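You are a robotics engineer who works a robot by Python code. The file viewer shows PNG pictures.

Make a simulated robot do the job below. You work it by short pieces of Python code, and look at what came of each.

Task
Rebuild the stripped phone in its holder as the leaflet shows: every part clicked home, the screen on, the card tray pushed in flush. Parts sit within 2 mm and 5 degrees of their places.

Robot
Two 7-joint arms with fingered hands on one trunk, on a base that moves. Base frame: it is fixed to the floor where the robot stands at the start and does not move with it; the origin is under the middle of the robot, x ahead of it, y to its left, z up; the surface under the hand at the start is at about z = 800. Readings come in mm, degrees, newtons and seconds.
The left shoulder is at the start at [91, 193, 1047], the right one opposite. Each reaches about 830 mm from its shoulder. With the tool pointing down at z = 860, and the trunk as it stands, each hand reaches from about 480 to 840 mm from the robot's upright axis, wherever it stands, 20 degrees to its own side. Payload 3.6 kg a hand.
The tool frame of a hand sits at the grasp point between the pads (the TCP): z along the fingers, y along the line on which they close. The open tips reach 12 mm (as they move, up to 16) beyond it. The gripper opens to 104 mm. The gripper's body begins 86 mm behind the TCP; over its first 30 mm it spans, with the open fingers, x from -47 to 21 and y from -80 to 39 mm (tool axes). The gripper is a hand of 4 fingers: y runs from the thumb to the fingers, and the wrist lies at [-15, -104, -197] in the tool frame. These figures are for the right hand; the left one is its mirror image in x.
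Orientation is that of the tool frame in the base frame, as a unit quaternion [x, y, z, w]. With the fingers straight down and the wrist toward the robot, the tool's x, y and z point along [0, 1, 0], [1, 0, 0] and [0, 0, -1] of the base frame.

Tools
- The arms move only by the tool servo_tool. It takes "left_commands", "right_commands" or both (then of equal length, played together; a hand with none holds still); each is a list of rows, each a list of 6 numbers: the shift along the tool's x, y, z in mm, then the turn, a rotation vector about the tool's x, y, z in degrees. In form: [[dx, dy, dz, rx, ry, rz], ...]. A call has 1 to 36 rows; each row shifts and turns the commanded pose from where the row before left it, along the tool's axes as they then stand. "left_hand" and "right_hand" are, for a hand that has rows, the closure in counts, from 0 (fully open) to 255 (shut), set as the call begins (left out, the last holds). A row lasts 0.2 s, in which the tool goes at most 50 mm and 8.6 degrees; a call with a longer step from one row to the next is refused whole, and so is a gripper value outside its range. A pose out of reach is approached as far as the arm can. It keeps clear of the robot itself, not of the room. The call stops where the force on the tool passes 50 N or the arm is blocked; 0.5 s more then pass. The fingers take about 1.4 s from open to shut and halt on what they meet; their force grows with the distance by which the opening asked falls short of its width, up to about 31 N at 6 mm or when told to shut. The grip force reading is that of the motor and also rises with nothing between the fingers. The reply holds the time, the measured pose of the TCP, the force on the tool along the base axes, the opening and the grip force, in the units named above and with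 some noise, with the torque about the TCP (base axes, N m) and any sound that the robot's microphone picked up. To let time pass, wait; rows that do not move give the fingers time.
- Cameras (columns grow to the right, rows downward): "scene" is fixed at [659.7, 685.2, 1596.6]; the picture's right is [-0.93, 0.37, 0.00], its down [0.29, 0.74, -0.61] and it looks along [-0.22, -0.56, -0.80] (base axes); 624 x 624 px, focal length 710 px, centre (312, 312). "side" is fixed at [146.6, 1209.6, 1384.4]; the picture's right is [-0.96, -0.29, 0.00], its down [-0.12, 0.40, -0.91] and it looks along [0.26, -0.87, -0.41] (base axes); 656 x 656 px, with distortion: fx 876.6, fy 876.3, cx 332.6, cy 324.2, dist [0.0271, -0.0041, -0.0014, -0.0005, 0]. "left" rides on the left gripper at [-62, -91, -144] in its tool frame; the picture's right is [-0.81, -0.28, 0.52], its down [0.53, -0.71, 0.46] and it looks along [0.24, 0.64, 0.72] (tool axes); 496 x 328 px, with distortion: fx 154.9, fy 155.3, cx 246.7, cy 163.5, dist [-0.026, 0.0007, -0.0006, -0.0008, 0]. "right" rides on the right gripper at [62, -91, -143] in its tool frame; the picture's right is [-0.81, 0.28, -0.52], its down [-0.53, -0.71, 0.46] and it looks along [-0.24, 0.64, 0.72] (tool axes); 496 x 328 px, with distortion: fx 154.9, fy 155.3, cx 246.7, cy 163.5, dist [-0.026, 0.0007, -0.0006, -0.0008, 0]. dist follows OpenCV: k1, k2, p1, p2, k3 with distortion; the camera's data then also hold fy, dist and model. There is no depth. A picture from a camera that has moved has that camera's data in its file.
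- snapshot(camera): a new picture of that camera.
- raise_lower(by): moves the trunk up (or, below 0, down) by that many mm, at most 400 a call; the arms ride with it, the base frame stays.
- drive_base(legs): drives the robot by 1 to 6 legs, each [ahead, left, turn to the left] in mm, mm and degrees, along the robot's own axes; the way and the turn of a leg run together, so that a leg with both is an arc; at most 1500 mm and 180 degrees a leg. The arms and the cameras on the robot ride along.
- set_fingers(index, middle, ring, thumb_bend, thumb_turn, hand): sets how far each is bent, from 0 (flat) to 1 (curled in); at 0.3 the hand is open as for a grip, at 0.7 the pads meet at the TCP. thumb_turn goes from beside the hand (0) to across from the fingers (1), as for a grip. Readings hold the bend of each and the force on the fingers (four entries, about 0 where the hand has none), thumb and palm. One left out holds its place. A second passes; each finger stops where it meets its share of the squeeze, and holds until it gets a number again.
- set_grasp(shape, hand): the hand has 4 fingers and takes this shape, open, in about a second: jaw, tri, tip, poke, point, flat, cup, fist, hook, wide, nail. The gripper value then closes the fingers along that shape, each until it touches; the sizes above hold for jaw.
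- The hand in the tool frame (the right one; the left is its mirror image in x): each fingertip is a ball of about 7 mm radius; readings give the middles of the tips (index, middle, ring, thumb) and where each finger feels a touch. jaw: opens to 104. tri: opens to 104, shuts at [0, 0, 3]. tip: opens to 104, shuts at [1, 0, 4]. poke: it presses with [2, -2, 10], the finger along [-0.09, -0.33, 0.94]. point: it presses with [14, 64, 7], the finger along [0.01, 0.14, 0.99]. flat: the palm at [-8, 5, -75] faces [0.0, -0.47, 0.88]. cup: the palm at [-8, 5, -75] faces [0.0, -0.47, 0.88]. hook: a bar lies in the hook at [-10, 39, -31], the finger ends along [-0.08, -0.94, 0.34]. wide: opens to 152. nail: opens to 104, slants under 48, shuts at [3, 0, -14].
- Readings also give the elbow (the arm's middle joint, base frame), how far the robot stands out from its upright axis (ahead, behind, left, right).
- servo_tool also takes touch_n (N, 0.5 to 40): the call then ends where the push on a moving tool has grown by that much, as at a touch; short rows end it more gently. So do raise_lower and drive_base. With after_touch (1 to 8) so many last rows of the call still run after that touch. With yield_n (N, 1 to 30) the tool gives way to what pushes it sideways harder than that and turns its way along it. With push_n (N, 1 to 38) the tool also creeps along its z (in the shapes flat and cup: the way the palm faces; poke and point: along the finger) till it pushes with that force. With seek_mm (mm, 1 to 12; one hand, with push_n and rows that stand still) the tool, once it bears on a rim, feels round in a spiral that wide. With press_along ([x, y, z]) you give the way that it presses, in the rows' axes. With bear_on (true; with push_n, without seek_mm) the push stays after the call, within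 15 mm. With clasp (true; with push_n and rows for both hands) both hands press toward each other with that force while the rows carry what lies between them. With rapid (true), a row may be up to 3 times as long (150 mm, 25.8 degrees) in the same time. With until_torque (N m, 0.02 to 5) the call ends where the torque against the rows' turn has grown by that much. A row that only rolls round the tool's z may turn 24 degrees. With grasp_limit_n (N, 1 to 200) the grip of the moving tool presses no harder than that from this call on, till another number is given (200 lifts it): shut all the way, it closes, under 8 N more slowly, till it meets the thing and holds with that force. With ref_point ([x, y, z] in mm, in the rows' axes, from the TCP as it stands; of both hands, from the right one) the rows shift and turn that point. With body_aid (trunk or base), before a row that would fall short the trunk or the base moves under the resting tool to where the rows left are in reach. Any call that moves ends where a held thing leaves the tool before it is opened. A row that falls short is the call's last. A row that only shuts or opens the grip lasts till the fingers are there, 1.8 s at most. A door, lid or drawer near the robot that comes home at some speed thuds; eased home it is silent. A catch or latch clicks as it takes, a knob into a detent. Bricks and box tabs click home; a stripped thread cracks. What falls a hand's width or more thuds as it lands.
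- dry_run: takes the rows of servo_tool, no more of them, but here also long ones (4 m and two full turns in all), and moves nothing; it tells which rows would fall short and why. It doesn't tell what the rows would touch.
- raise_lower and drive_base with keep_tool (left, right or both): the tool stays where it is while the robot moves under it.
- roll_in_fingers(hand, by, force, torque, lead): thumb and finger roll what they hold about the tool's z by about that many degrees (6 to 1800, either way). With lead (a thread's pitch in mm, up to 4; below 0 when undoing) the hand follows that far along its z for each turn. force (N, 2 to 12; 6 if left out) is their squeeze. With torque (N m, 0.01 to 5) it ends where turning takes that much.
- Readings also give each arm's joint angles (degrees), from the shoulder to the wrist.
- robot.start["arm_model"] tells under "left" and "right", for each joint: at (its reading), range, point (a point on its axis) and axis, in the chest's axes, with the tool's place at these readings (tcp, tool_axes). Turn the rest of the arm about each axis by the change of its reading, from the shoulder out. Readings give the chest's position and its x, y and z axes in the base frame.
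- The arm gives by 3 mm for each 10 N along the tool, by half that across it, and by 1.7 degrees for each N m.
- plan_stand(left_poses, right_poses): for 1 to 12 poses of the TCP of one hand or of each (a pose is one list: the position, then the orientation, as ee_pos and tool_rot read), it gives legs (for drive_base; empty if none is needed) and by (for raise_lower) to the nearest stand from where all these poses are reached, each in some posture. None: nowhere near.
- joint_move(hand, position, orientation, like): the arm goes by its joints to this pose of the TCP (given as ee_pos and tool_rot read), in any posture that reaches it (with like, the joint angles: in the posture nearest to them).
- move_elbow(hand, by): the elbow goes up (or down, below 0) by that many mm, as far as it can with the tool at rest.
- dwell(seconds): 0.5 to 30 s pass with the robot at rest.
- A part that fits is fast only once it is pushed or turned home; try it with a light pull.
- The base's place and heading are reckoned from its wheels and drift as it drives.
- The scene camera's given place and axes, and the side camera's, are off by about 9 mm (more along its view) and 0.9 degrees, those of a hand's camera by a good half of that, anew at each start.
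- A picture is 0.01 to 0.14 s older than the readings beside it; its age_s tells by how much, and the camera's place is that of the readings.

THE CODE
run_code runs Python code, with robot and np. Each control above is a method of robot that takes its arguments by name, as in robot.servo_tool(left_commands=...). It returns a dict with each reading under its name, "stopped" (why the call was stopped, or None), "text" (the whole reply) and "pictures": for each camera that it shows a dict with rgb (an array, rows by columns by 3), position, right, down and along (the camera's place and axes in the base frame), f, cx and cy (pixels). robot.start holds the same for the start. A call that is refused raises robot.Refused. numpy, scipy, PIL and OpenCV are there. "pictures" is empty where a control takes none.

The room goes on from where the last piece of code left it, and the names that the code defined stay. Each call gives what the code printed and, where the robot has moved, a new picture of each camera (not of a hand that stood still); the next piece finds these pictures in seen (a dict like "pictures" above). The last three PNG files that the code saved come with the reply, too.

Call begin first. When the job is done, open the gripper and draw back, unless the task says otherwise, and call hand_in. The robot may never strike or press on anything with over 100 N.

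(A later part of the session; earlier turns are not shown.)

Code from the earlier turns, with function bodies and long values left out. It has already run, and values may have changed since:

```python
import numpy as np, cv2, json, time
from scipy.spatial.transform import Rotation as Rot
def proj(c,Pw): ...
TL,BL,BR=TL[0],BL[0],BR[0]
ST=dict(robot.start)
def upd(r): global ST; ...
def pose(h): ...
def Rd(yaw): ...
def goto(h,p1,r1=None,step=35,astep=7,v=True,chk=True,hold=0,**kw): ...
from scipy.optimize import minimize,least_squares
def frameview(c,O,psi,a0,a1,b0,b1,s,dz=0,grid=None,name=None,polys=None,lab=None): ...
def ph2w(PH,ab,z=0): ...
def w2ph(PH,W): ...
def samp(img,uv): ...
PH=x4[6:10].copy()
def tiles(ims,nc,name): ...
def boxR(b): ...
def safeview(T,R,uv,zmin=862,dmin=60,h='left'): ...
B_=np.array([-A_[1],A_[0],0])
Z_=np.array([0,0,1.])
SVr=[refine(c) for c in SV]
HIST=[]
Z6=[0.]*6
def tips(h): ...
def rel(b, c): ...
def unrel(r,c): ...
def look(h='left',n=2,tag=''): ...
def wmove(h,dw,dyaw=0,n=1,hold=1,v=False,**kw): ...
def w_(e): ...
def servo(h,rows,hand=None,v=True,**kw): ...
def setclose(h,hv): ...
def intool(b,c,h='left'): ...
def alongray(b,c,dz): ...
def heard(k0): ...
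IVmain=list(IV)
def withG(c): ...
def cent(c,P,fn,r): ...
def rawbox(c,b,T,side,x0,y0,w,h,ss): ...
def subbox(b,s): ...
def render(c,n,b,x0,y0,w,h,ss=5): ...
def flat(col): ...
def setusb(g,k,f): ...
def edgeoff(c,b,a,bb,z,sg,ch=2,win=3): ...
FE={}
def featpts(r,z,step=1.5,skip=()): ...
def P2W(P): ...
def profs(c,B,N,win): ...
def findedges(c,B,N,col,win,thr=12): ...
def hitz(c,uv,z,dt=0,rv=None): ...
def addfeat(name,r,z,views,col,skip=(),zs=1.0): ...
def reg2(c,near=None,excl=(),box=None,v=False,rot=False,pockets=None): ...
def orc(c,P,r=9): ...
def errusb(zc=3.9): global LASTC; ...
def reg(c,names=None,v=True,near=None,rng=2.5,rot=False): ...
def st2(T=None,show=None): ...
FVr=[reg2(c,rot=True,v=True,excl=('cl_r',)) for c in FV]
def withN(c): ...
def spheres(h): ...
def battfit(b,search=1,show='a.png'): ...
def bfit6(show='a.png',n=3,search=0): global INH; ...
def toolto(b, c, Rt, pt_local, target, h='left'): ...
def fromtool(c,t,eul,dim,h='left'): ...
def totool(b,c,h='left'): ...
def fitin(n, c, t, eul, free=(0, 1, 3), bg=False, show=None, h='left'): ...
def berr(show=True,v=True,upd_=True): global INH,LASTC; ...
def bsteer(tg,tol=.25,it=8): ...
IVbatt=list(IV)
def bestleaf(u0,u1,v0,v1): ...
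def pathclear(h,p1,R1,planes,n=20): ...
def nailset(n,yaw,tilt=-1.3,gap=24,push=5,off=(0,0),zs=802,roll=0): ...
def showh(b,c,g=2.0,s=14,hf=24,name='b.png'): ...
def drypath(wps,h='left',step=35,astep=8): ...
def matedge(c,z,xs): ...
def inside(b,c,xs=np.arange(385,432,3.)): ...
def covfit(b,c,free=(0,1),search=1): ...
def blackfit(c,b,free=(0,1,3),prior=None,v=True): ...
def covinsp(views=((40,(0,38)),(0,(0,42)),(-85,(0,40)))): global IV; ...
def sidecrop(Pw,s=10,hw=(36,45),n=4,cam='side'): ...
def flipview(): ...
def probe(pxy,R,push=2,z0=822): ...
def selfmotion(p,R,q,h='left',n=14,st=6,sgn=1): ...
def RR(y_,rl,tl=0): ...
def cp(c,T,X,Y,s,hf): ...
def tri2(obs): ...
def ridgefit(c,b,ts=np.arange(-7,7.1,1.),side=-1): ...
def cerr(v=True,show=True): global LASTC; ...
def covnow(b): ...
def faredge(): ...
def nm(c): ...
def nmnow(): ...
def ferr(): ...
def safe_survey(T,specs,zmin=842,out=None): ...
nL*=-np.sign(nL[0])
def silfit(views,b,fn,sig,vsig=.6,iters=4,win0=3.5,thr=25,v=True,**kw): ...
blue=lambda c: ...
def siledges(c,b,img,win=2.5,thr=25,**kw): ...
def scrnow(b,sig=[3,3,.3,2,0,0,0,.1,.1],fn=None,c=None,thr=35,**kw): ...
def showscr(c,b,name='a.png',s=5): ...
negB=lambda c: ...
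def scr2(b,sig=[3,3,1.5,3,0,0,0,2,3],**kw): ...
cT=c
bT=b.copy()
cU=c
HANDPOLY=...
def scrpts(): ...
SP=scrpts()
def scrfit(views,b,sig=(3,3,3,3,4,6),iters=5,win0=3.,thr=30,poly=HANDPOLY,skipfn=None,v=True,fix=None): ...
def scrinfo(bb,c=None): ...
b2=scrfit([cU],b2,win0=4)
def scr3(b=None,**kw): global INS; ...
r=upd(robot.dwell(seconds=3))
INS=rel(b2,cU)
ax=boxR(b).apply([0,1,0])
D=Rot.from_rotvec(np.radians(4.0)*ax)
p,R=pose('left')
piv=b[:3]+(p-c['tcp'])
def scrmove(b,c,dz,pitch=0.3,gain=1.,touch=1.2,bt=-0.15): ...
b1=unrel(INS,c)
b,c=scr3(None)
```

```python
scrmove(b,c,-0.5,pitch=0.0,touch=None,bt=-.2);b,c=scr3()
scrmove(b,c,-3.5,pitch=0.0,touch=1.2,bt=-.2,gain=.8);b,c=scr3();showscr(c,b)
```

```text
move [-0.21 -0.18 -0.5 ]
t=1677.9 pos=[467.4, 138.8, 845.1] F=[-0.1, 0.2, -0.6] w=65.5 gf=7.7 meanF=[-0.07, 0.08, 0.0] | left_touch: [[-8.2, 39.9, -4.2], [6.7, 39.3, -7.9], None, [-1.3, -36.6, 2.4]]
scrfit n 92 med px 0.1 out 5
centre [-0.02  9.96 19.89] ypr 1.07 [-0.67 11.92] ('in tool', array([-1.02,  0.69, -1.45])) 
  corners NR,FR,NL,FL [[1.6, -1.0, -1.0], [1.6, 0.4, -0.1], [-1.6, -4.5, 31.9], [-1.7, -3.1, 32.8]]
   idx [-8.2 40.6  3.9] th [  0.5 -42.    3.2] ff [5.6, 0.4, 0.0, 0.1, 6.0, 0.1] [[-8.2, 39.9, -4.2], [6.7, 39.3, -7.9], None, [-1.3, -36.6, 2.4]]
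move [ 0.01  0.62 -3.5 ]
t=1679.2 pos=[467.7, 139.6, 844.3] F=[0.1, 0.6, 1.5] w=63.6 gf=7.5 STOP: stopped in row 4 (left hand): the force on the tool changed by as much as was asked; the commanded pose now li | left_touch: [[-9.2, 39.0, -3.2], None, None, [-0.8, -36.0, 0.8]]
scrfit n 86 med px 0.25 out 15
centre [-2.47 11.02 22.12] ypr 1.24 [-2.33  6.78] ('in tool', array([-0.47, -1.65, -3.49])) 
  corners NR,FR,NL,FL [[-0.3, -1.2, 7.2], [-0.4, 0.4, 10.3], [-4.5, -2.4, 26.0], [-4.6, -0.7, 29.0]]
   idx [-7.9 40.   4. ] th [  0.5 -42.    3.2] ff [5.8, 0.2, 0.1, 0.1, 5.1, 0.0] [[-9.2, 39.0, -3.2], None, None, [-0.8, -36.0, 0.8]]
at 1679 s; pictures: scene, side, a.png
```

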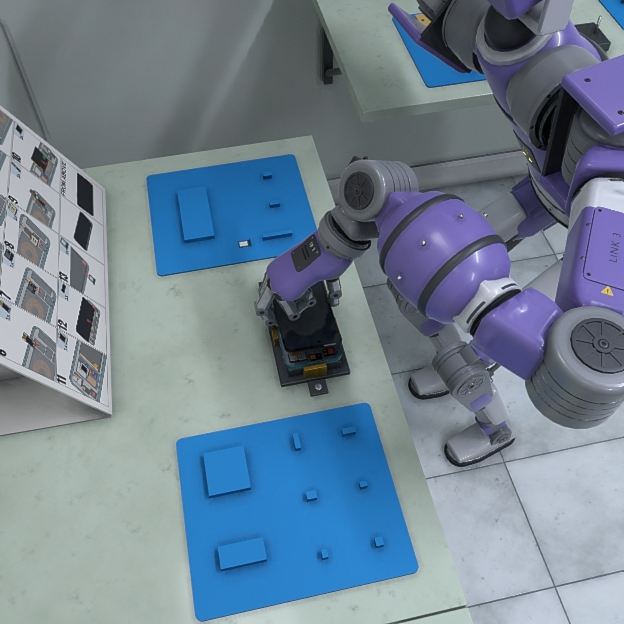

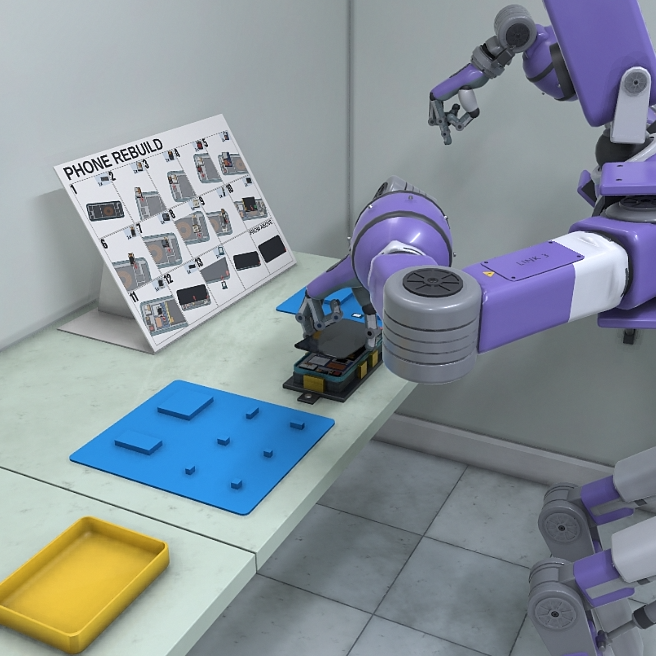

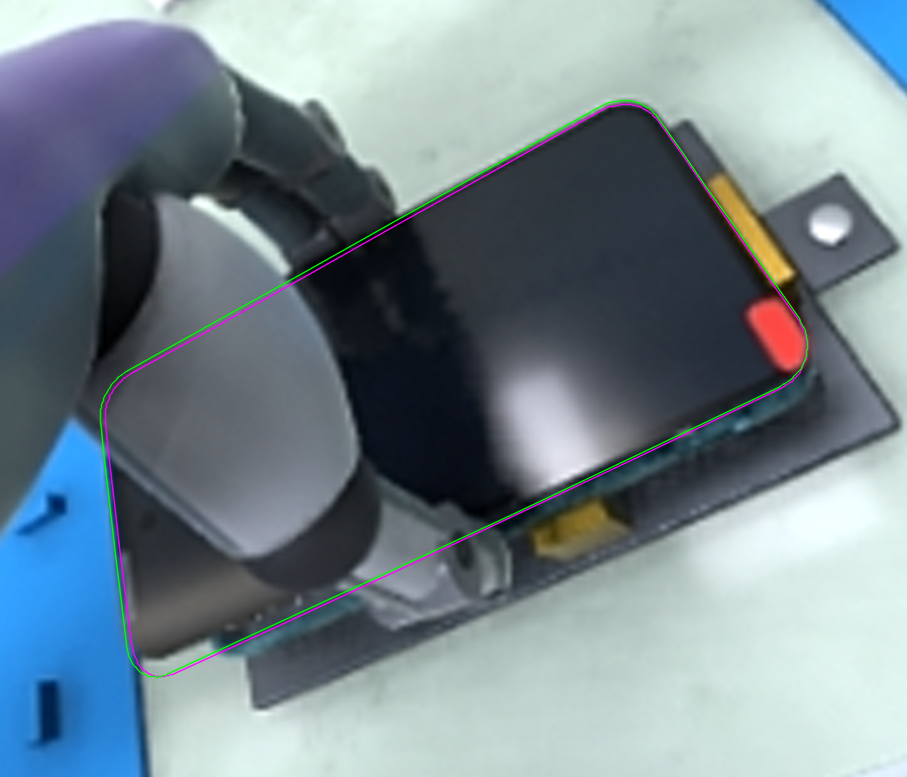

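```python
r=upd(robot.dwell(seconds=1));print(r['left_mean force'],r['left_fingertips'],r['left_finger forces'],r.get('left_touch'))
c=reg2(look('left',4),rot=True,v=True)
for rl in (5,7,9):
    for pt in (-1.5,0):
        b0=np.r_[ph2w(PH,[0,10.8],19.3),PH[3],75.2,159.1,1.75,pt,rl]
        bb=scrfit([c],b0,win0=4,iters=6);scrinfo(bb,c)
        if rl==7 and pt==0: b=bb
showscr(c,b)
```

```text
[0.31, 0.18, 0.86] [[-7.9, 40.0, 4.0], [9.2, 33.6, 2.9], [25.2, -4.1, -64.4], [0.9, -41.4, 2.5]] [5.4, 0.1, 0.0, 0.0, 4.9, 0.0] [[-9.1, 39.3, -3.8], None, None, [-0.2, -35.6, 1.3]]
reg2 n 33 of 139 shift [0.19 0.05 0.07] med 0.1
scrfit n 84 med px 0.07 out 3
centre [ 0.47 10.51 21.1 ] ypr -0.27 [-3.25  9.52] ('in tool', array([-1.15,  1.42, -2.57])) 
  corners NR,FR,NL,FL [[0.9, -0.2, 1.8], [0.8, -0.6, 6.1], [0.2, -2.4, 28.1], [0.0, -2.8, 32.4]]
scrfit n 85 med px 0.06 out 4
centre [ 0.45 10.51 21.1 ] ypr -0.26 [-3.27  9.51] ('in tool', array([-1.15,  1.41, -2.57])) 
  corners NR,FR,NL,FL [[0.9, -0.2, 1.8], [0.8, -0.6, 6.1], [0.1, -2.4, 28.1], [-0.0, -2.7, 32.4]]
scrfit n 84 med px 0.07 out 3
centre [ 0.47 10.51 21.09] ypr -0.26 [-3.26  9.52] ('in tool', array([-1.15,  1.42, -2.57])) 
  corners NR,FR,NL,FL [[0.9, -0.2, 1.8], [0.8, -0.6, 6.1], [0.1, -2.4, 28.1], [0.0, -2.8, 32.4]]
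scrfit n 85 med px 0.06 out 4
centre [ 0.46 10.51 21.09] ypr -0.26 [-3.28  9.52] ('in tool', array([-1.15,  1.41, -2.57])) 
  corners NR,FR,NL,FL [[0.9, -0.2, 1.8], [0.8, -0.6, 6.1], [0.1, -2.4, 28.1], [-0.0, -2.8, 32.4]]
scrfit n 84 med px 0.06 out 3
centre [ 0.48 10.51 21.09] ypr -0.26 [-3.26  9.53] ('in tool', array([-1.15,  1.43, -2.57])) 
  corners NR,FR,NL,FL [[0.9, -0.2, 1.8], [0.8, -0.6, 6.1], [0.1, -2.4, 28.1], [0.0, -2.8, 32.4]]
scrfit n 85 med px 0.06 out 4
centre [ 0.46 10.51 21.09] ypr -0.26 [-3.28  9.52] ('in tool', array([-1.15,  1.41, -2.57])) 
  corners NR,FR,NL,FL [[0.9, -0.2, 1.8], [0.8, -0.6, 6.1], [0.1, -2.4, 28.1], [-0.0, -2.8, 32.4]]
at 1680 s; pictures: scene, side, a.png
```

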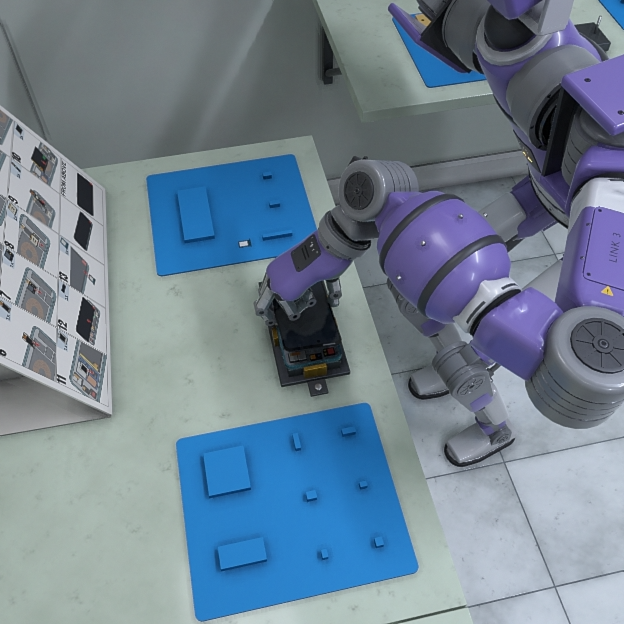

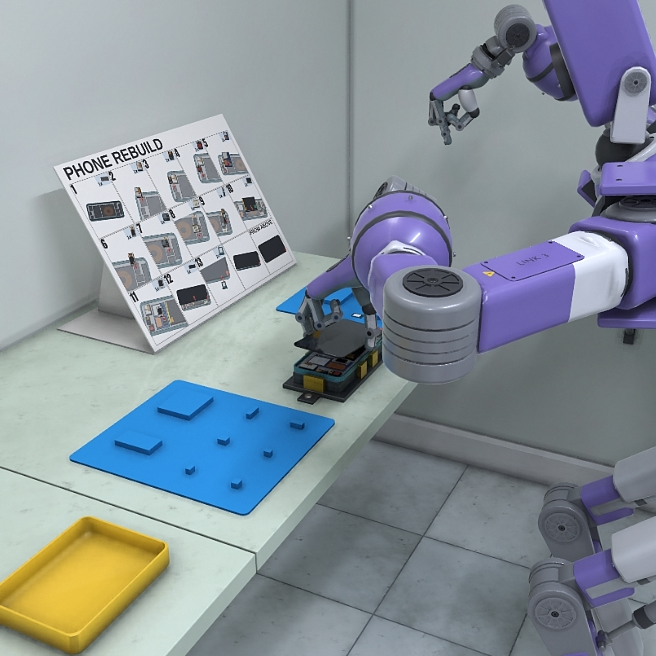

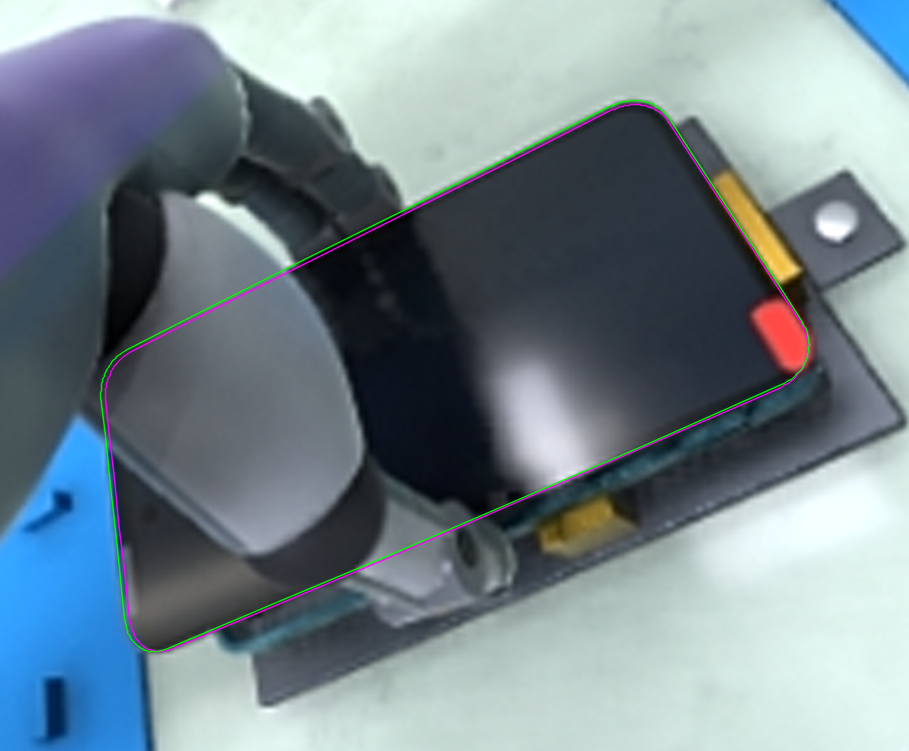

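```python
INS=rel(b,c)
wmove('left',np.array([0,0,1.0]),n=1,hold=1)
r=servo('left',[Z6]*4,hand=255,grasp_limit_n=3.5);print(r['left_fingertips'])
b,c=scr3()
p,R=pose('left');piv=b[:3]+boxR(b).apply([37.6,-8,0])+(p-c['tcp']);D=Rot.from_rotvec(np.radians(-3.)*B_)
goto('left',piv+D.apply(p-piv)+w_([-.5,.2]),D*R,step=.8,astep=.5,hold=3,v=True)
b,c=scr3();showscr(c,b)
```

```text
t=1681.9 pos=[467.5, 140.3, 844.9] F=[0.7, 0.9, 0.0] w=64.0 gf=3.7 meanF=[-0.06, -0.17, -0.43] | left_touch: [[-8.7, 39.3, -8.5], None, None, [0.4, -36.0, 1.1]]
[[-7.9, 40.0, 4.0], [8.5, 35.5, 2.8], [24.4, -5.0, -62.8], [1.3, -41.6, 3.3]]
scrfit n 88 med px 0.25 out 17
centre [-2.37 11.01 23.8 ] ypr 0.24 [-1.69  4.47] ('in tool', array([-0.76, -2.04, -4.37])) 
  corners NR,FR,NL,FL [[-1.8, -0.9, 12.5], [-1.9, -0.6, 14.7], [-2.9, -1.4, 24.9], [-2.9, -1.1, 27.1]]
   idx [-7.9 40.   4. ] th [  1.3 -41.6   3.3] ff [2.8, 0.0, 0.0, 0.0, 3.0, 0.0] [[-8.7, 39.3, -8.5], None, None, [0.4, -36.0, 1.1]]
t=1684.2 pos=[467.7, 140.0, 842.9] F=[-0.3, 0.0, 0.2] w=69.0 gf=3.4 meanF=[-0.33, -0.09, -0.12] | left_touch: [[-8.5, 38.5, -3.4], None, None, [-0.6, -36.9, 2.0]]
scrfit n 83 med px 0.16 out 12
centre [-2.03  9.46 22.25] ypr -0.52 [-2.14  4.82] ('in tool', array([-1.89, -0.69, -4.72])) 
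  corners NR,FR,NL,FL [[-2.5, -1.9, 10.2], [-2.5, -2.6, 13.0], [-1.5, -2.5, 23.5], [-1.6, -3.2, 26.3]]
   idx [-8.8 40.   3.6] th [ -1.  -43.2   2.5] ff [3.3, 0.0, 0.0, 0.0, 2.8, 0.0] [[-8.5, 38.5, -3.4], None, None, [-0.6, -36.9, 2.0]]
at 1684 s; pictures: scene, left, side, a.png
```

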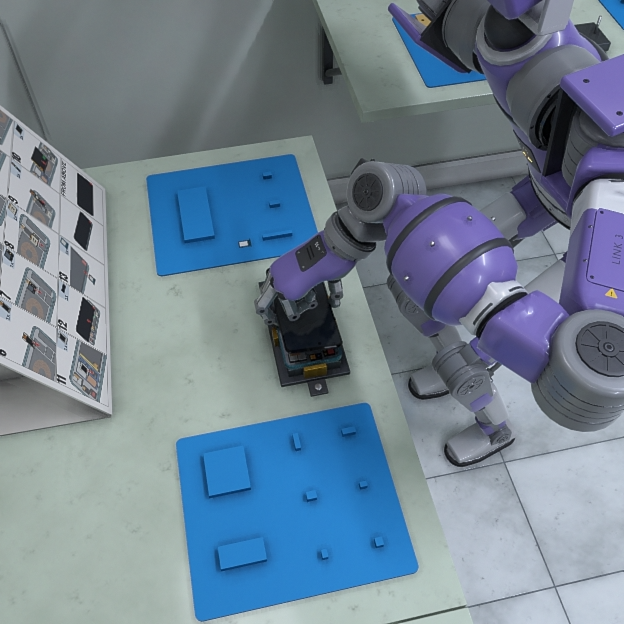

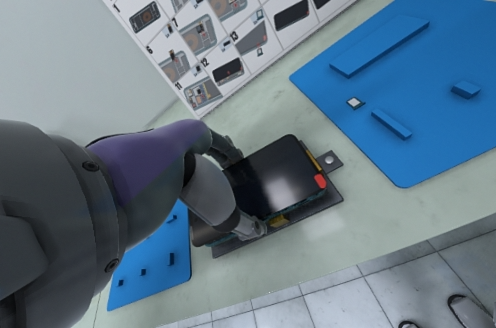

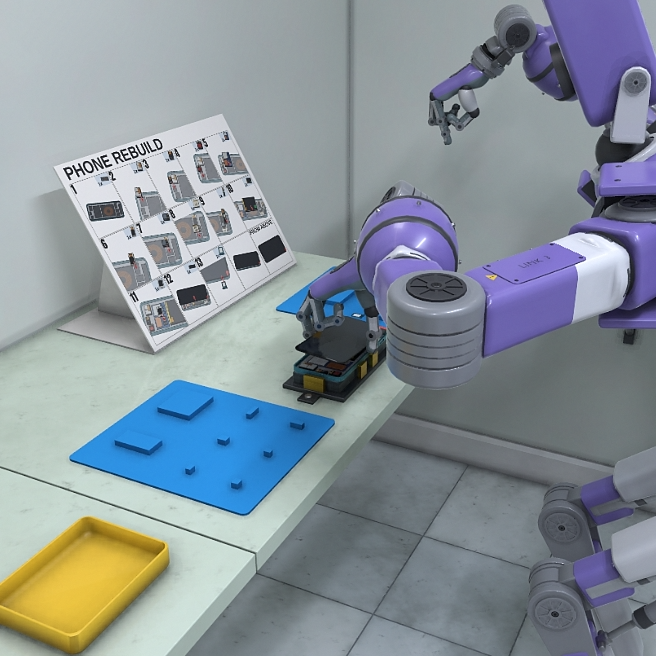

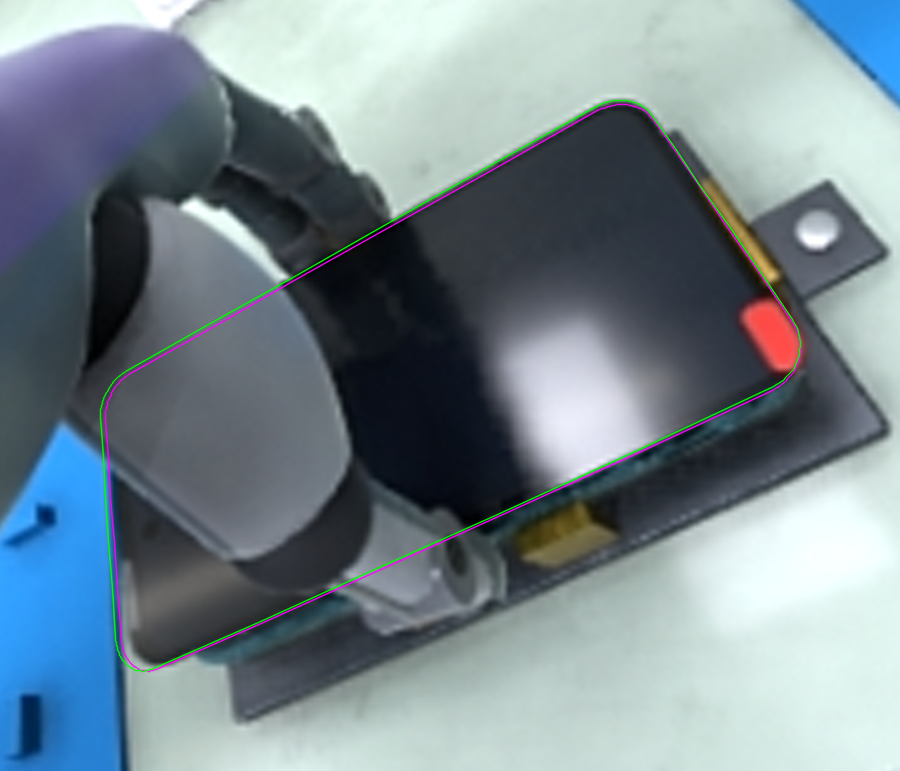

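```python
import io,contextlib,re
def scrbest(c,b,rolls=(-3,-1.5,0,1.5,3),dzs=(0,),pitches=(0,-2),**kw):
    res=[]
    for dr in rolls:
      for dp in pitches:
        for dz in dzs:
            b0=alongray(b,c,dz) if dz else b.copy();b0[8]+=dr;b0[7]+=dp;f=io.StringIO()
            with contextlib.redirect_stdout(f): bb=scrfit([c],b0,win0=4,iters=5,**kw)
            m=re.search(r'n (\d+) med px ([\d.]+) out (\d+)',f.getvalue());n,med,out=int(m[1]),float(m[2]),int(m[3]);res.append((n-2*out-100*med,n,med,out,bb))
    res.sort(key=lambda x:-x[0]);print('best',[(x[1:4]) for x in res[:3]]);return res[0][4]
def scr3(b=None,**kw):
    global INS
    c=reg2(look('left',4),rot=True,v=False);b0=unrel(INS,c) if b is None else b
    it=intool(b0,c);b0=alongray(b0,c,-(-1.5-it[2])*.5) if ST['left_grasp_force']>1 else b0
    bb=scrbest(c,b0,**kw);scrinfo(bb,c);INS=rel(bb,c)
    print('  ',tips('left'),ST.get('left_touch'));return bb,c
b,c=scr3(dzs=(0,-3));showscr(c,b)
```

```text
best [(82, 0.14, 11), (82, 0.15, 11), (82, 0.15, 11)]
centre [-1.86  9.41 22.08] ypr -0.51 [-2.38  5.03] ('in tool', array([-1.94, -0.48, -4.48])) 
  corners NR,FR,NL,FL [[-2.2, -1.9, 9.5], [-2.3, -2.6, 12.7], [-1.4, -2.6, 23.5], [-1.5, -3.2, 26.6]]
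   idx [-8.8 40.   3.6] th [ -1.  -43.2   2.5] ff [3.3, 0.0, 0.0, 0.0, 2.8, 0.0] [[-8.5, 38.5, -3.4], None, None, [-0.6, -36.9, 2.0]]
at 1684 s; pictures: a.png
```

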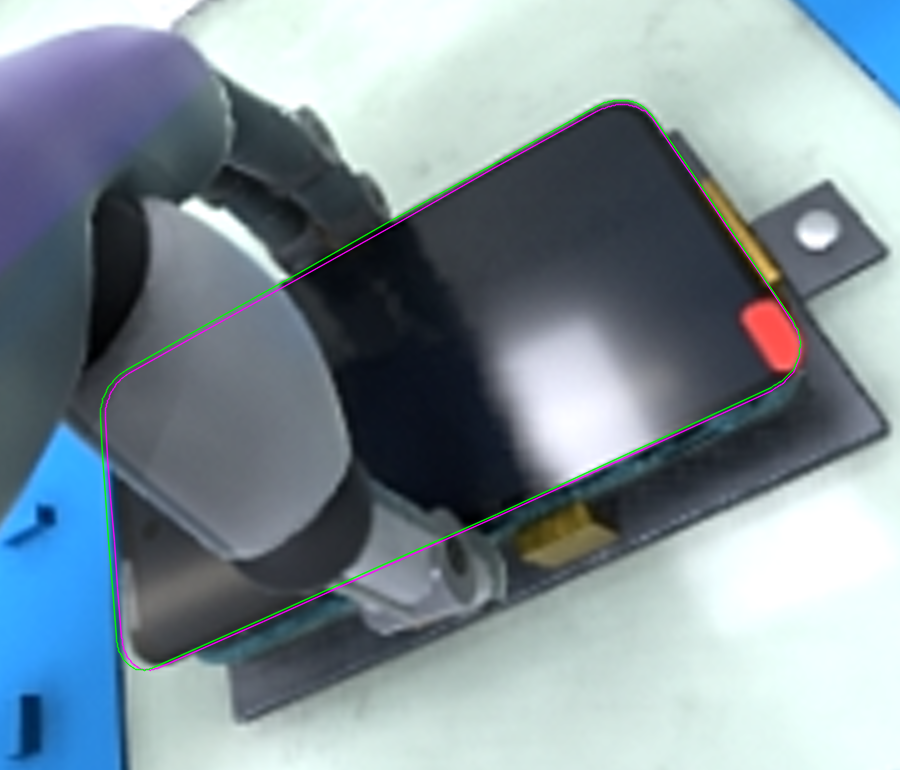

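```python
def skipf(P,n,k):
    if k!='e': return False
    if P[1]>78 and -30<P[0]<-9: return True
    if P[1]<-70 and P[0]<16: return True
    return False
def thumbfix(c,tp=None,w=1.):
    tp=np.array([0,-36.4,1.7]) if tp is None else tp;Pw=c['tcp']+pose('left')[1].apply(tp)
    def f(bb):
        l=boxR(bb).inv().apply(Pw-bb[:3]);return np.array([l[0]+37.6,l[2]-.87]*4)*w*.4
    return f
SP=scrpts()+[((t,-78.9),(0,-1),'t') for t in np.arange(-31,-23.9,1.)]
for rl in (3,5,7):
    b0=alongray(b,c,-2.2);b0[7]=-4.5;b0[8]=rl
    bb=scrfit([c],b0,win0=3,skipfn=skipf,fix=thumbfix(c));scrinfo(bb,c)
showscr(c,bb)
```

```text
scrfit n 66 med px 0.07 out 4
centre [-0.56  8.99 19.64] ypr -0.41 [-5.13  6.2 ] ('in tool', array([-2.41,  0.9 , -2.1 ])) 
  corners NR,FR,NL,FL [[-0.2, -2.3, 3.7], [-0.5, -2.8, 10.4], [-0.6, -3.2, 20.8], [-0.9, -3.7, 27.6]]
scrfit n 66 med px 0.07 out 4
centre [-0.56  8.99 19.64] ypr -0.41 [-5.13  6.21] ('in tool', array([-2.41,  0.9 , -2.09])) 
  corners NR,FR,NL,FL [[-0.2, -2.3, 3.7], [-0.5, -2.8, 10.4], [-0.6, -3.2, 20.8], [-0.9, -3.7, 27.6]]
scrfit n 66 med px 0.07 out 4
centre [-0.56  8.99 19.63] ypr -0.41 [-5.13  6.21] ('in tool', array([-2.41,  0.9 , -2.09])) 
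  corners NR,FR,NL,FL [[-0.2, -2.3, 3.7], [-0.5, -2.8, 10.4], [-0.6, -3.2, 20.8], [-0.9, -3.7, 27.6]]
at 1684 s; pictures: a.png
```

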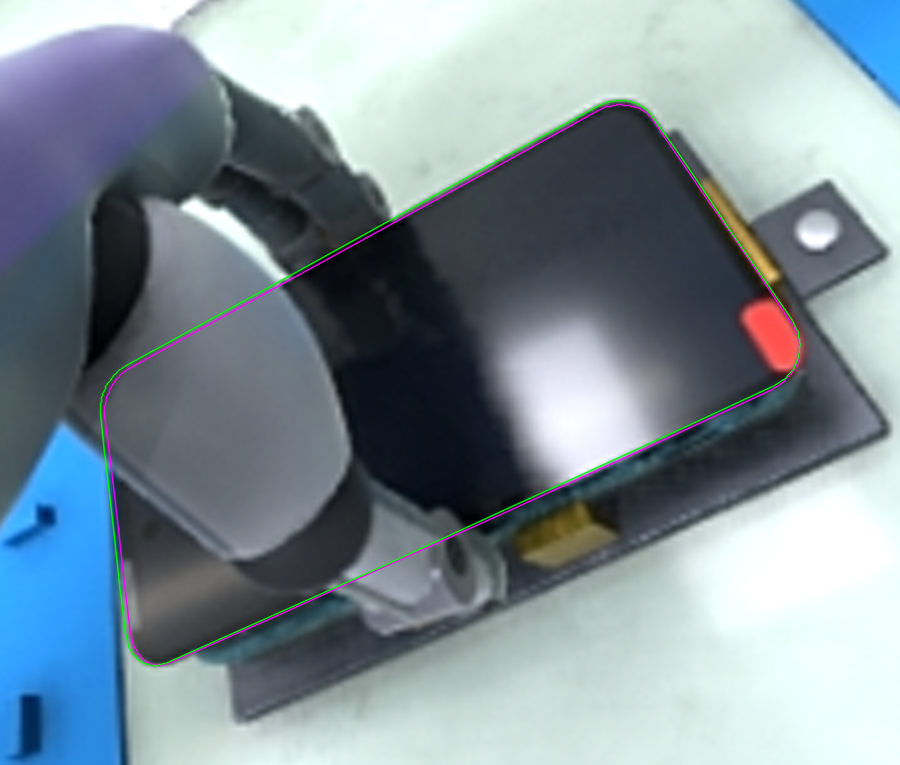

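```python
def scr3(b=None,drolls=(0,-2,2)):
    global INS
    c=reg2(look('left',4),rot=True,v=True);b0=unrel(INS,c) if b is None else b
    bb=scrbest(c,b0,rolls=drolls,pitches=(0,),skipfn=skipf,fix=thumbfix(c));scrinfo(bb,c);INS=rel(bb,c)
    print('  ',tips('left'),ST['left_fingertips'][1],ST.get('left_touch'),'tcp',w2ph(PH,c['tcp']),w2ph(PH,pose('left')[0]));return bb,c
b=bb;INS=rel(b,c)
p,R=pose('left');piv=p+R.apply([0,40,4]);D=Rot.from_euler('z',.3,degrees=True)*Rot.from_rotvec(np.radians(-3.)*B_)
goto('left',piv+D.apply(p-piv)+w_([0,2.5]),D*R,step=.8,astep=.5,hold=3,v=True)
b,c=scr3();showscr(c,b)
```

```text
t=1686.2 pos=[467.6, 141.5, 840.4] F=[-0.2, 0.6, 1.7] w=69.0 gf=3.1 meanF=[-0.35, 0.07, 0.81] | left_touch: [[-8.9, 38.7, -2.7], None, None, [-0.4, -36.4, 1.7]]
reg2 n 28 of 140 shift [0.53 0.3  0.23] med 0.15
best [(70, 0.11, 8), (70, 0.11, 8), (70, 0.11, 8)]
centre [-0.08 11.16 16.56] ypr -0.2 [-8.12  5.66] ('in tool', array([-2.16,  0.78, -1.95])) 
  corners NR,FR,NL,FL [[1.1, -0.3, -0.5], [0.4, -0.6, 10.1], [-0.5, -1.1, 15.0], [-1.3, -1.4, 25.6]]
   idx [-8.4 40.9  3.7] th [  0.2 -42.2   3.1] ff [3.6, 0.1, 0.1, 0.0, 2.9, 0.0] [7.9, 37.1, 3.3] [[-8.9, 38.7, -2.7], None, None, [-0.4, -36.4, 1.7]] tcp [-0.92 13.29 14.6 ] [-1.82 13.16 14.73]
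at 1686 s; pictures: scene, left, side, a.png
```

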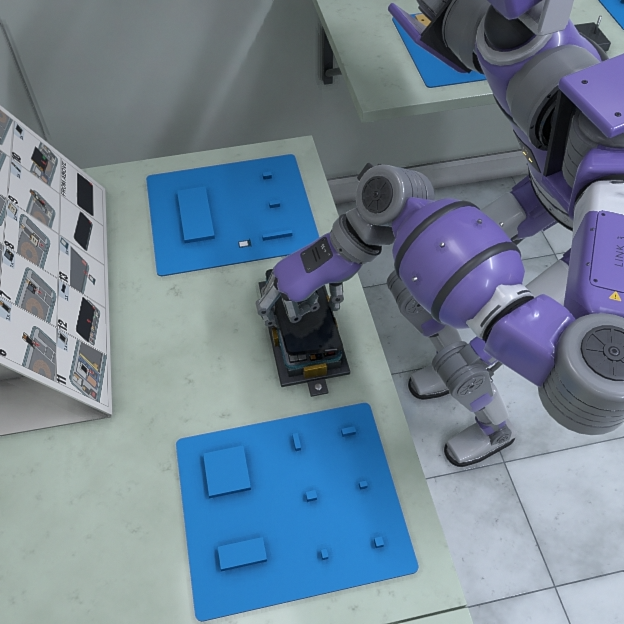

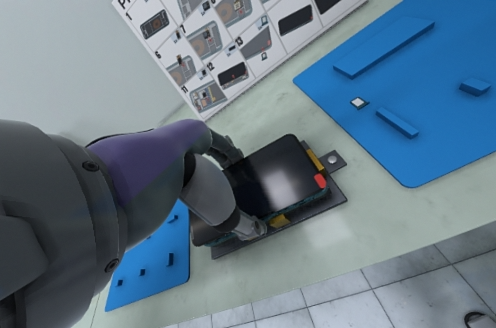

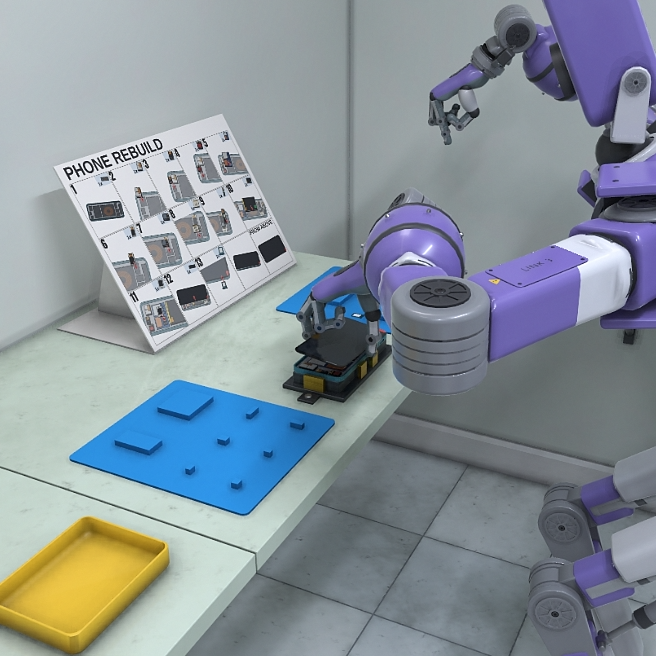

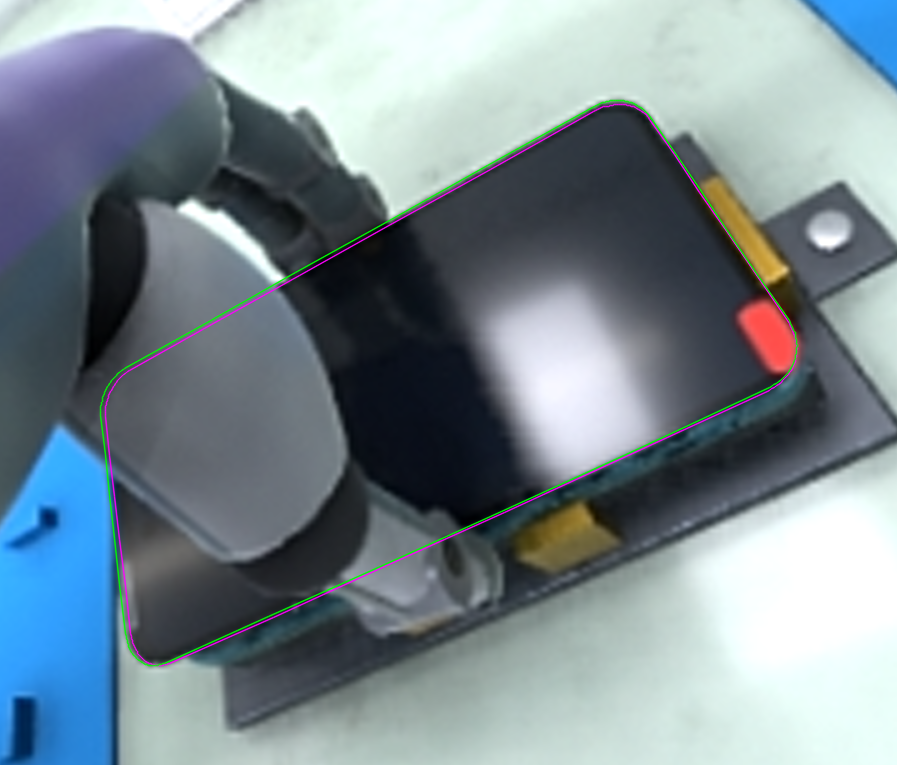

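```python
k0=len(HIST)
wmove('left',w_([-1.0,0.1])+[0,0,.3],n=2,hold=2,v=True);b,c=scr3()
r=servo('left',[Z6]*5,hand=32);print(tips('left'),ST['left_fingertips'])
c=reg2(look('left',4),rot=True,v=True)
b0=np.r_[ph2w(PH,[0,12],4),PH[3],75.2,159.1,1.75,0,0]
b=scrfit([c],b0,sig=(3,3,.3,3,.3,.2),win0=4,skipfn=skipf);scrinfo(b,c);showscr(c,b);print(heard(k0))
```

```text
t=1687.1 pos=[464.9, 141.4, 841.5] F=[-0.9, 0.8, -0.3] w=68.7 gf=3.7 meanF=[0.03, 0.08, -0.53] | left_touch: [[-9.3, 38.1, -2.6], None, None, [-1.5, -36.1, 1.6]]
reg2 n 26 of 140 shift [ 0.66  0.53 -0.27] med 0.17
best [(70, 0.06, 0), (70, 0.06, 0), (70, 0.06, 0)]
centre [-2.56 11.52 17.16] ypr 0.09 [-7.96  5.88] ('in tool', array([-1.94,  0.81, -1.84])) 
  corners NR,FR,NL,FL [[-0.9, -0.1, -0.1], [-1.7, -0.0, 10.3], [-3.5, -1.0, 16.0], [-4.2, -0.8, 26.4]]
   idx [-8.4 40.9  3.7] th [  0.2 -42.2   3.1] ff [3.5, 0.1, 0.0, 0.0, 2.9, 0.0] [7.9, 37.1, 3.3] [[-9.3, 38.1, -2.6], None, None, [-1.5, -36.1, 1.6]] tcp [-3.43 13.43 15.31] [-4.47 12.64 15.83]
t=1689.1 pos=[464.9, 141.4, 841.4] F=[-0.2, -0.1, 0.3] w=93.6 gf=0.1 meanF=[-0.4, 0.23, 0.31]
idx [-9.3 52.4  3. ] th [ -0.1 -53.5   3.4] ff [0.1, 0.1, 0.0, 0.0, 0.0, 0.1] [[-9.3, 52.4, 3.0], [8.1, 53.2, 4.4], [24.3, -7.0, -55.4], [-0.1, -53.5, 3.4]]
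reg2 n 22 of 143 shift [0.47 0.43 0.04] med 0.18
scrfit n 64 med px 0.14 out 14
centre [-3.35 11.41  6.12] ypr 0.35 [-1.95  1.11] ('in tool', array([-2.17,  0.24,  9.39])) 
  corners NR,FR,NL,FL [[-2.8, -0.8, -0.7], [-2.8, -0.3, 1.9], [-3.9, -0.8, 2.4], [-3.9, -0.4, 4.9]]
[]
at 1689 s; pictures: scene, left, side, a.png
```

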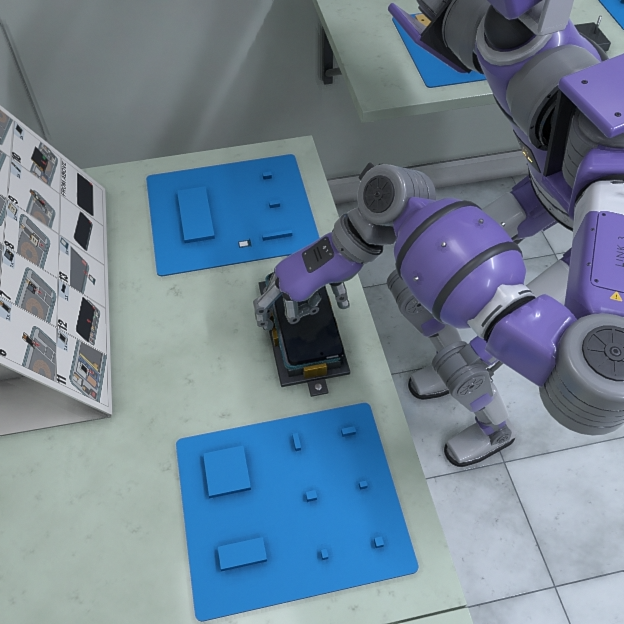

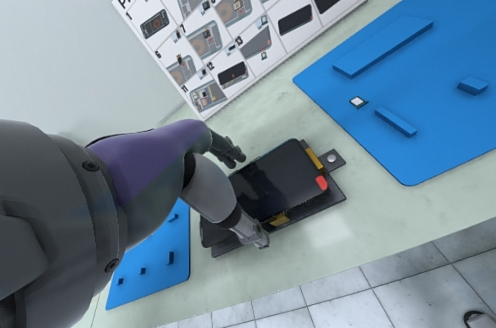

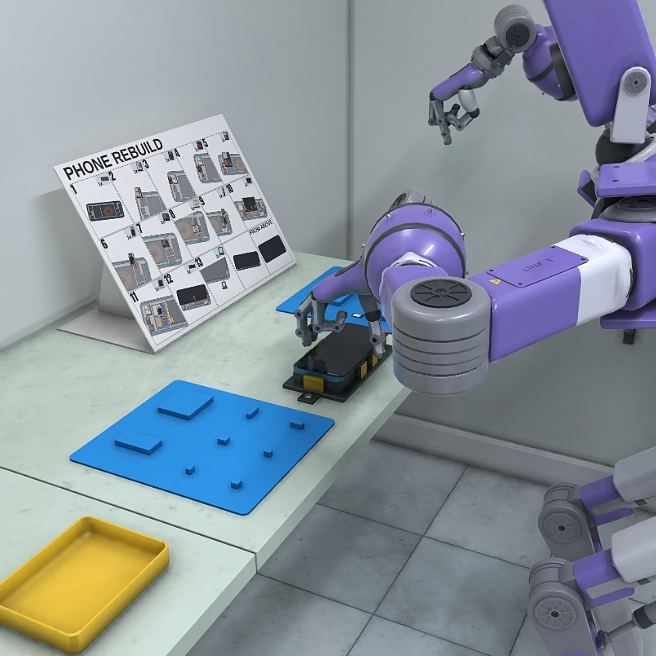

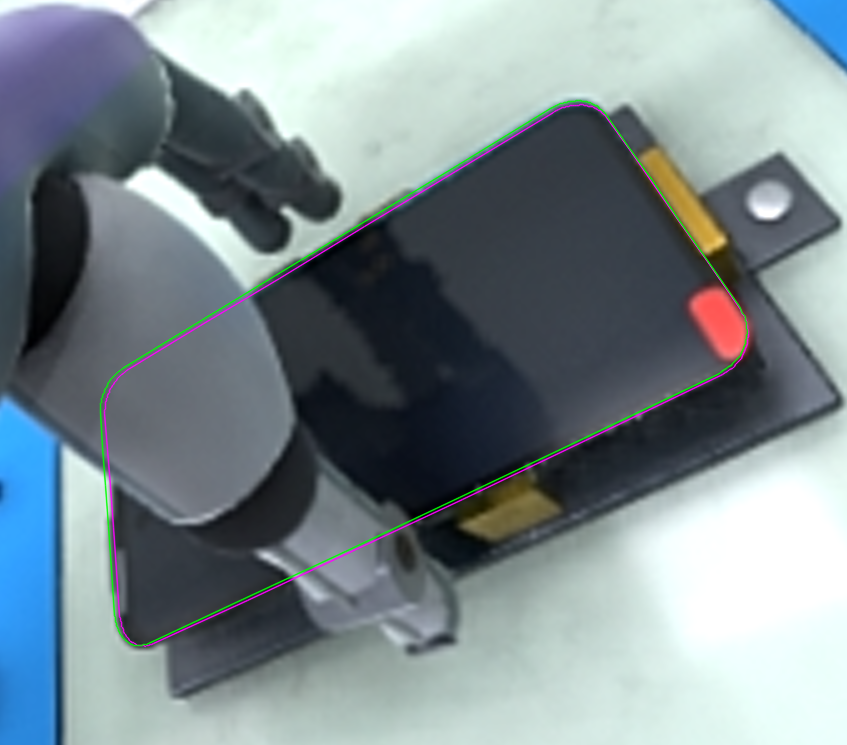

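```python
wmove('left',np.array([0,0,10.]),n=3,hold=0);wmove('left',np.array([0,0,30.]),n=2,hold=0)
setclose('left',200)
PLP=[(np.array([0,0,833.]),Z_,8),(BL,nL,15)]
def phviews(specs,zmin=848):
    out=[]
    for ab,yaw,tilt in specs:
        T=ph2w(PH,ab,4);R=Rd(yaw)*Rot.from_euler('xy',tilt,degrees=True);p,d=safeview(T,R,(385,160),zmin)
        goto('left',p,R,hold=2,v=False);out.append(look(n=4))
    return out
PV=phviews([((0,12),-9,(0,42)),((0,-40),-9,(0,42)),((0,12),40,(0,38)),((0,12),-85,(0,40))])
print(list(FE.keys()))
tiles([frameview(c,PH[:3],PH[3],-60,60,-100,120,4,dz=5.75,grid=10) for c in PV],2,'a.png')
```

```text
['m_or', 'm_sh', 'v_bk', 'g_gy', 's_go', 'cl_r', 'u_fr', 'e_rd', 'r_sh', 'cl_l', 'cl_f1', 'cl_f2', 'cl_n1', 'cl_n2']
at 1702 s; pictures: scene, left, side, a.png
```

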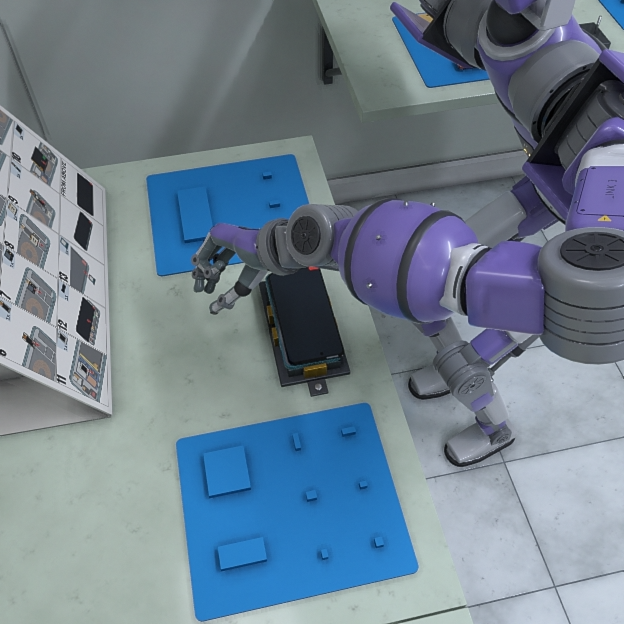

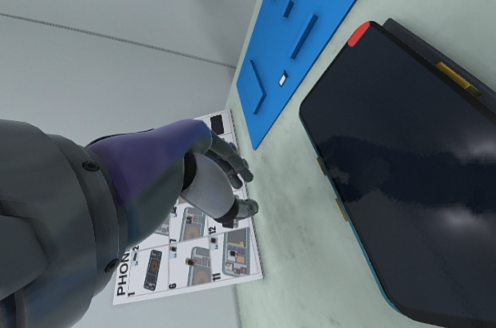

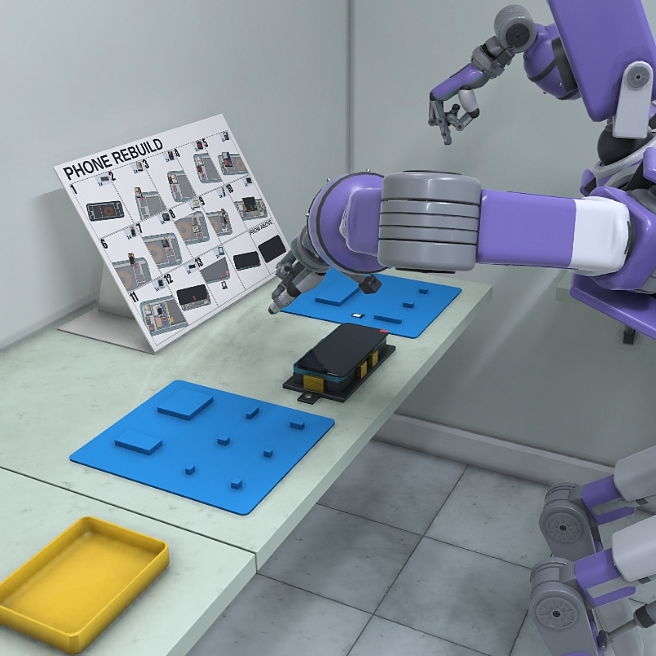

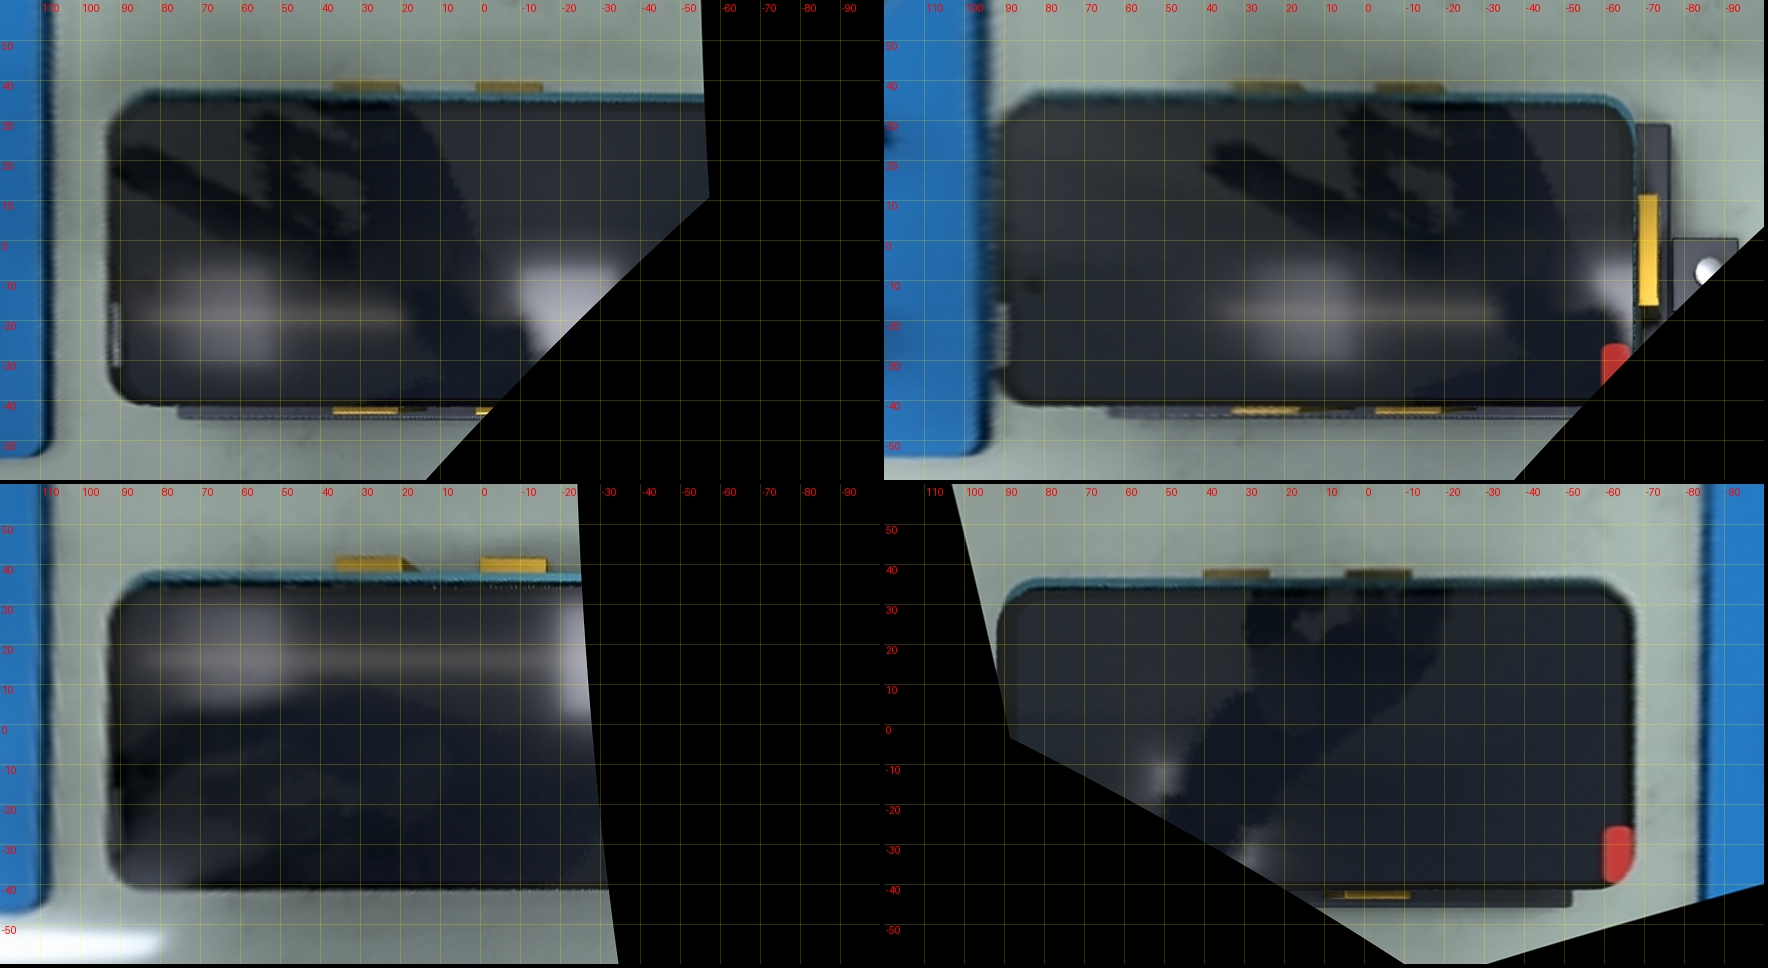

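```python
old=list(FVr)+list(SVr)+list(IVbatt)+list(IVmain)+list(IV)
print(len(old),[w2ph(PH,c['position']).round().tolist() for c in old])
for k,v in FE.items():
    if k.startswith('cl'): print(k,v)
tiles([frameview(c,PH[:3],PH[3],-70,70,-115,135,3,dz=-21,grid=10) for c in old[:12]],2,'a.png')
```

```text
20 [[-36.0, 45.0, 148.0], [-54.0, 7.0, 147.0], [-48.0, -31.0, 147.0], [-23.0, -20.0, 155.0], [-11.0, -36.0, 172.0], [-31.0, -53.0, 184.0], [-26.0, -2.0, 138.0], [-58.0, 48.0, 136.0], [-6.0, 107.0, 163.0], [-75.0, -4.0, 64.0], [-109.0, -22.0, 45.0], [-96.0, 48.0, 65.0], [-83.0, 100.0, 66.0], [-45.0, 29.0, 110.0], [-34.0, -44.0, 110.0], [-3.0, -53.0, 116.0], [-32.0, 7.0, 108.0], [-44.0, 79.0, 112.0], [-47.0, -2.0, 108.0], [-16.0, -10.0, 118.0]]
cl_r (array([-15.  ,  14.31, -73.67, -68.7 ]), np.float64(0.19312675816524416), array([-0.71, -0.71,  0.  ]), (3,))
cl_l (array([-15.14,  14.23,  92.6 ,  97.6 ]), np.float64(0.2555020656820691), array([-0.49, -0.49,  0.73]), (2, 3))
cl_f1 (array([38.5 , 43.35, 21.76, 39.17]), np.float64(0.33572235638217257), array([-0.51, -0.3 ,  0.81]), (0,))
cl_f2 (array([ 38.5 ,  43.45, -15.85,   1.48]), np.float64(0.21171495524479145), array([-0.51, -0.3 ,  0.81]), (0,))
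cl_n1 (array([-43.97, -38.6 ,  21.72,  39.45]), np.float64(-0.7370013044878541), array([-0.51, -0.3 ,  0.81]), (1,))
cl_n2 (array([-43.77, -38.6 , -16.17,   1.54]), np.float64(-0.7253853294696483), array([-0.51, -0.3 ,  0.81]), (1,))
at 1702 s; pictures: none, as the robot has not moved
```

```python
tiles([frameview(old[i],PH[:3],PH[3],-70,70,-115,135,3.4,dz=-21,grid=10) for i in (1,2,4,5,8,9,11,12)],2,'a.png')
```

```text
at 1702 s; pictures: a.png
```

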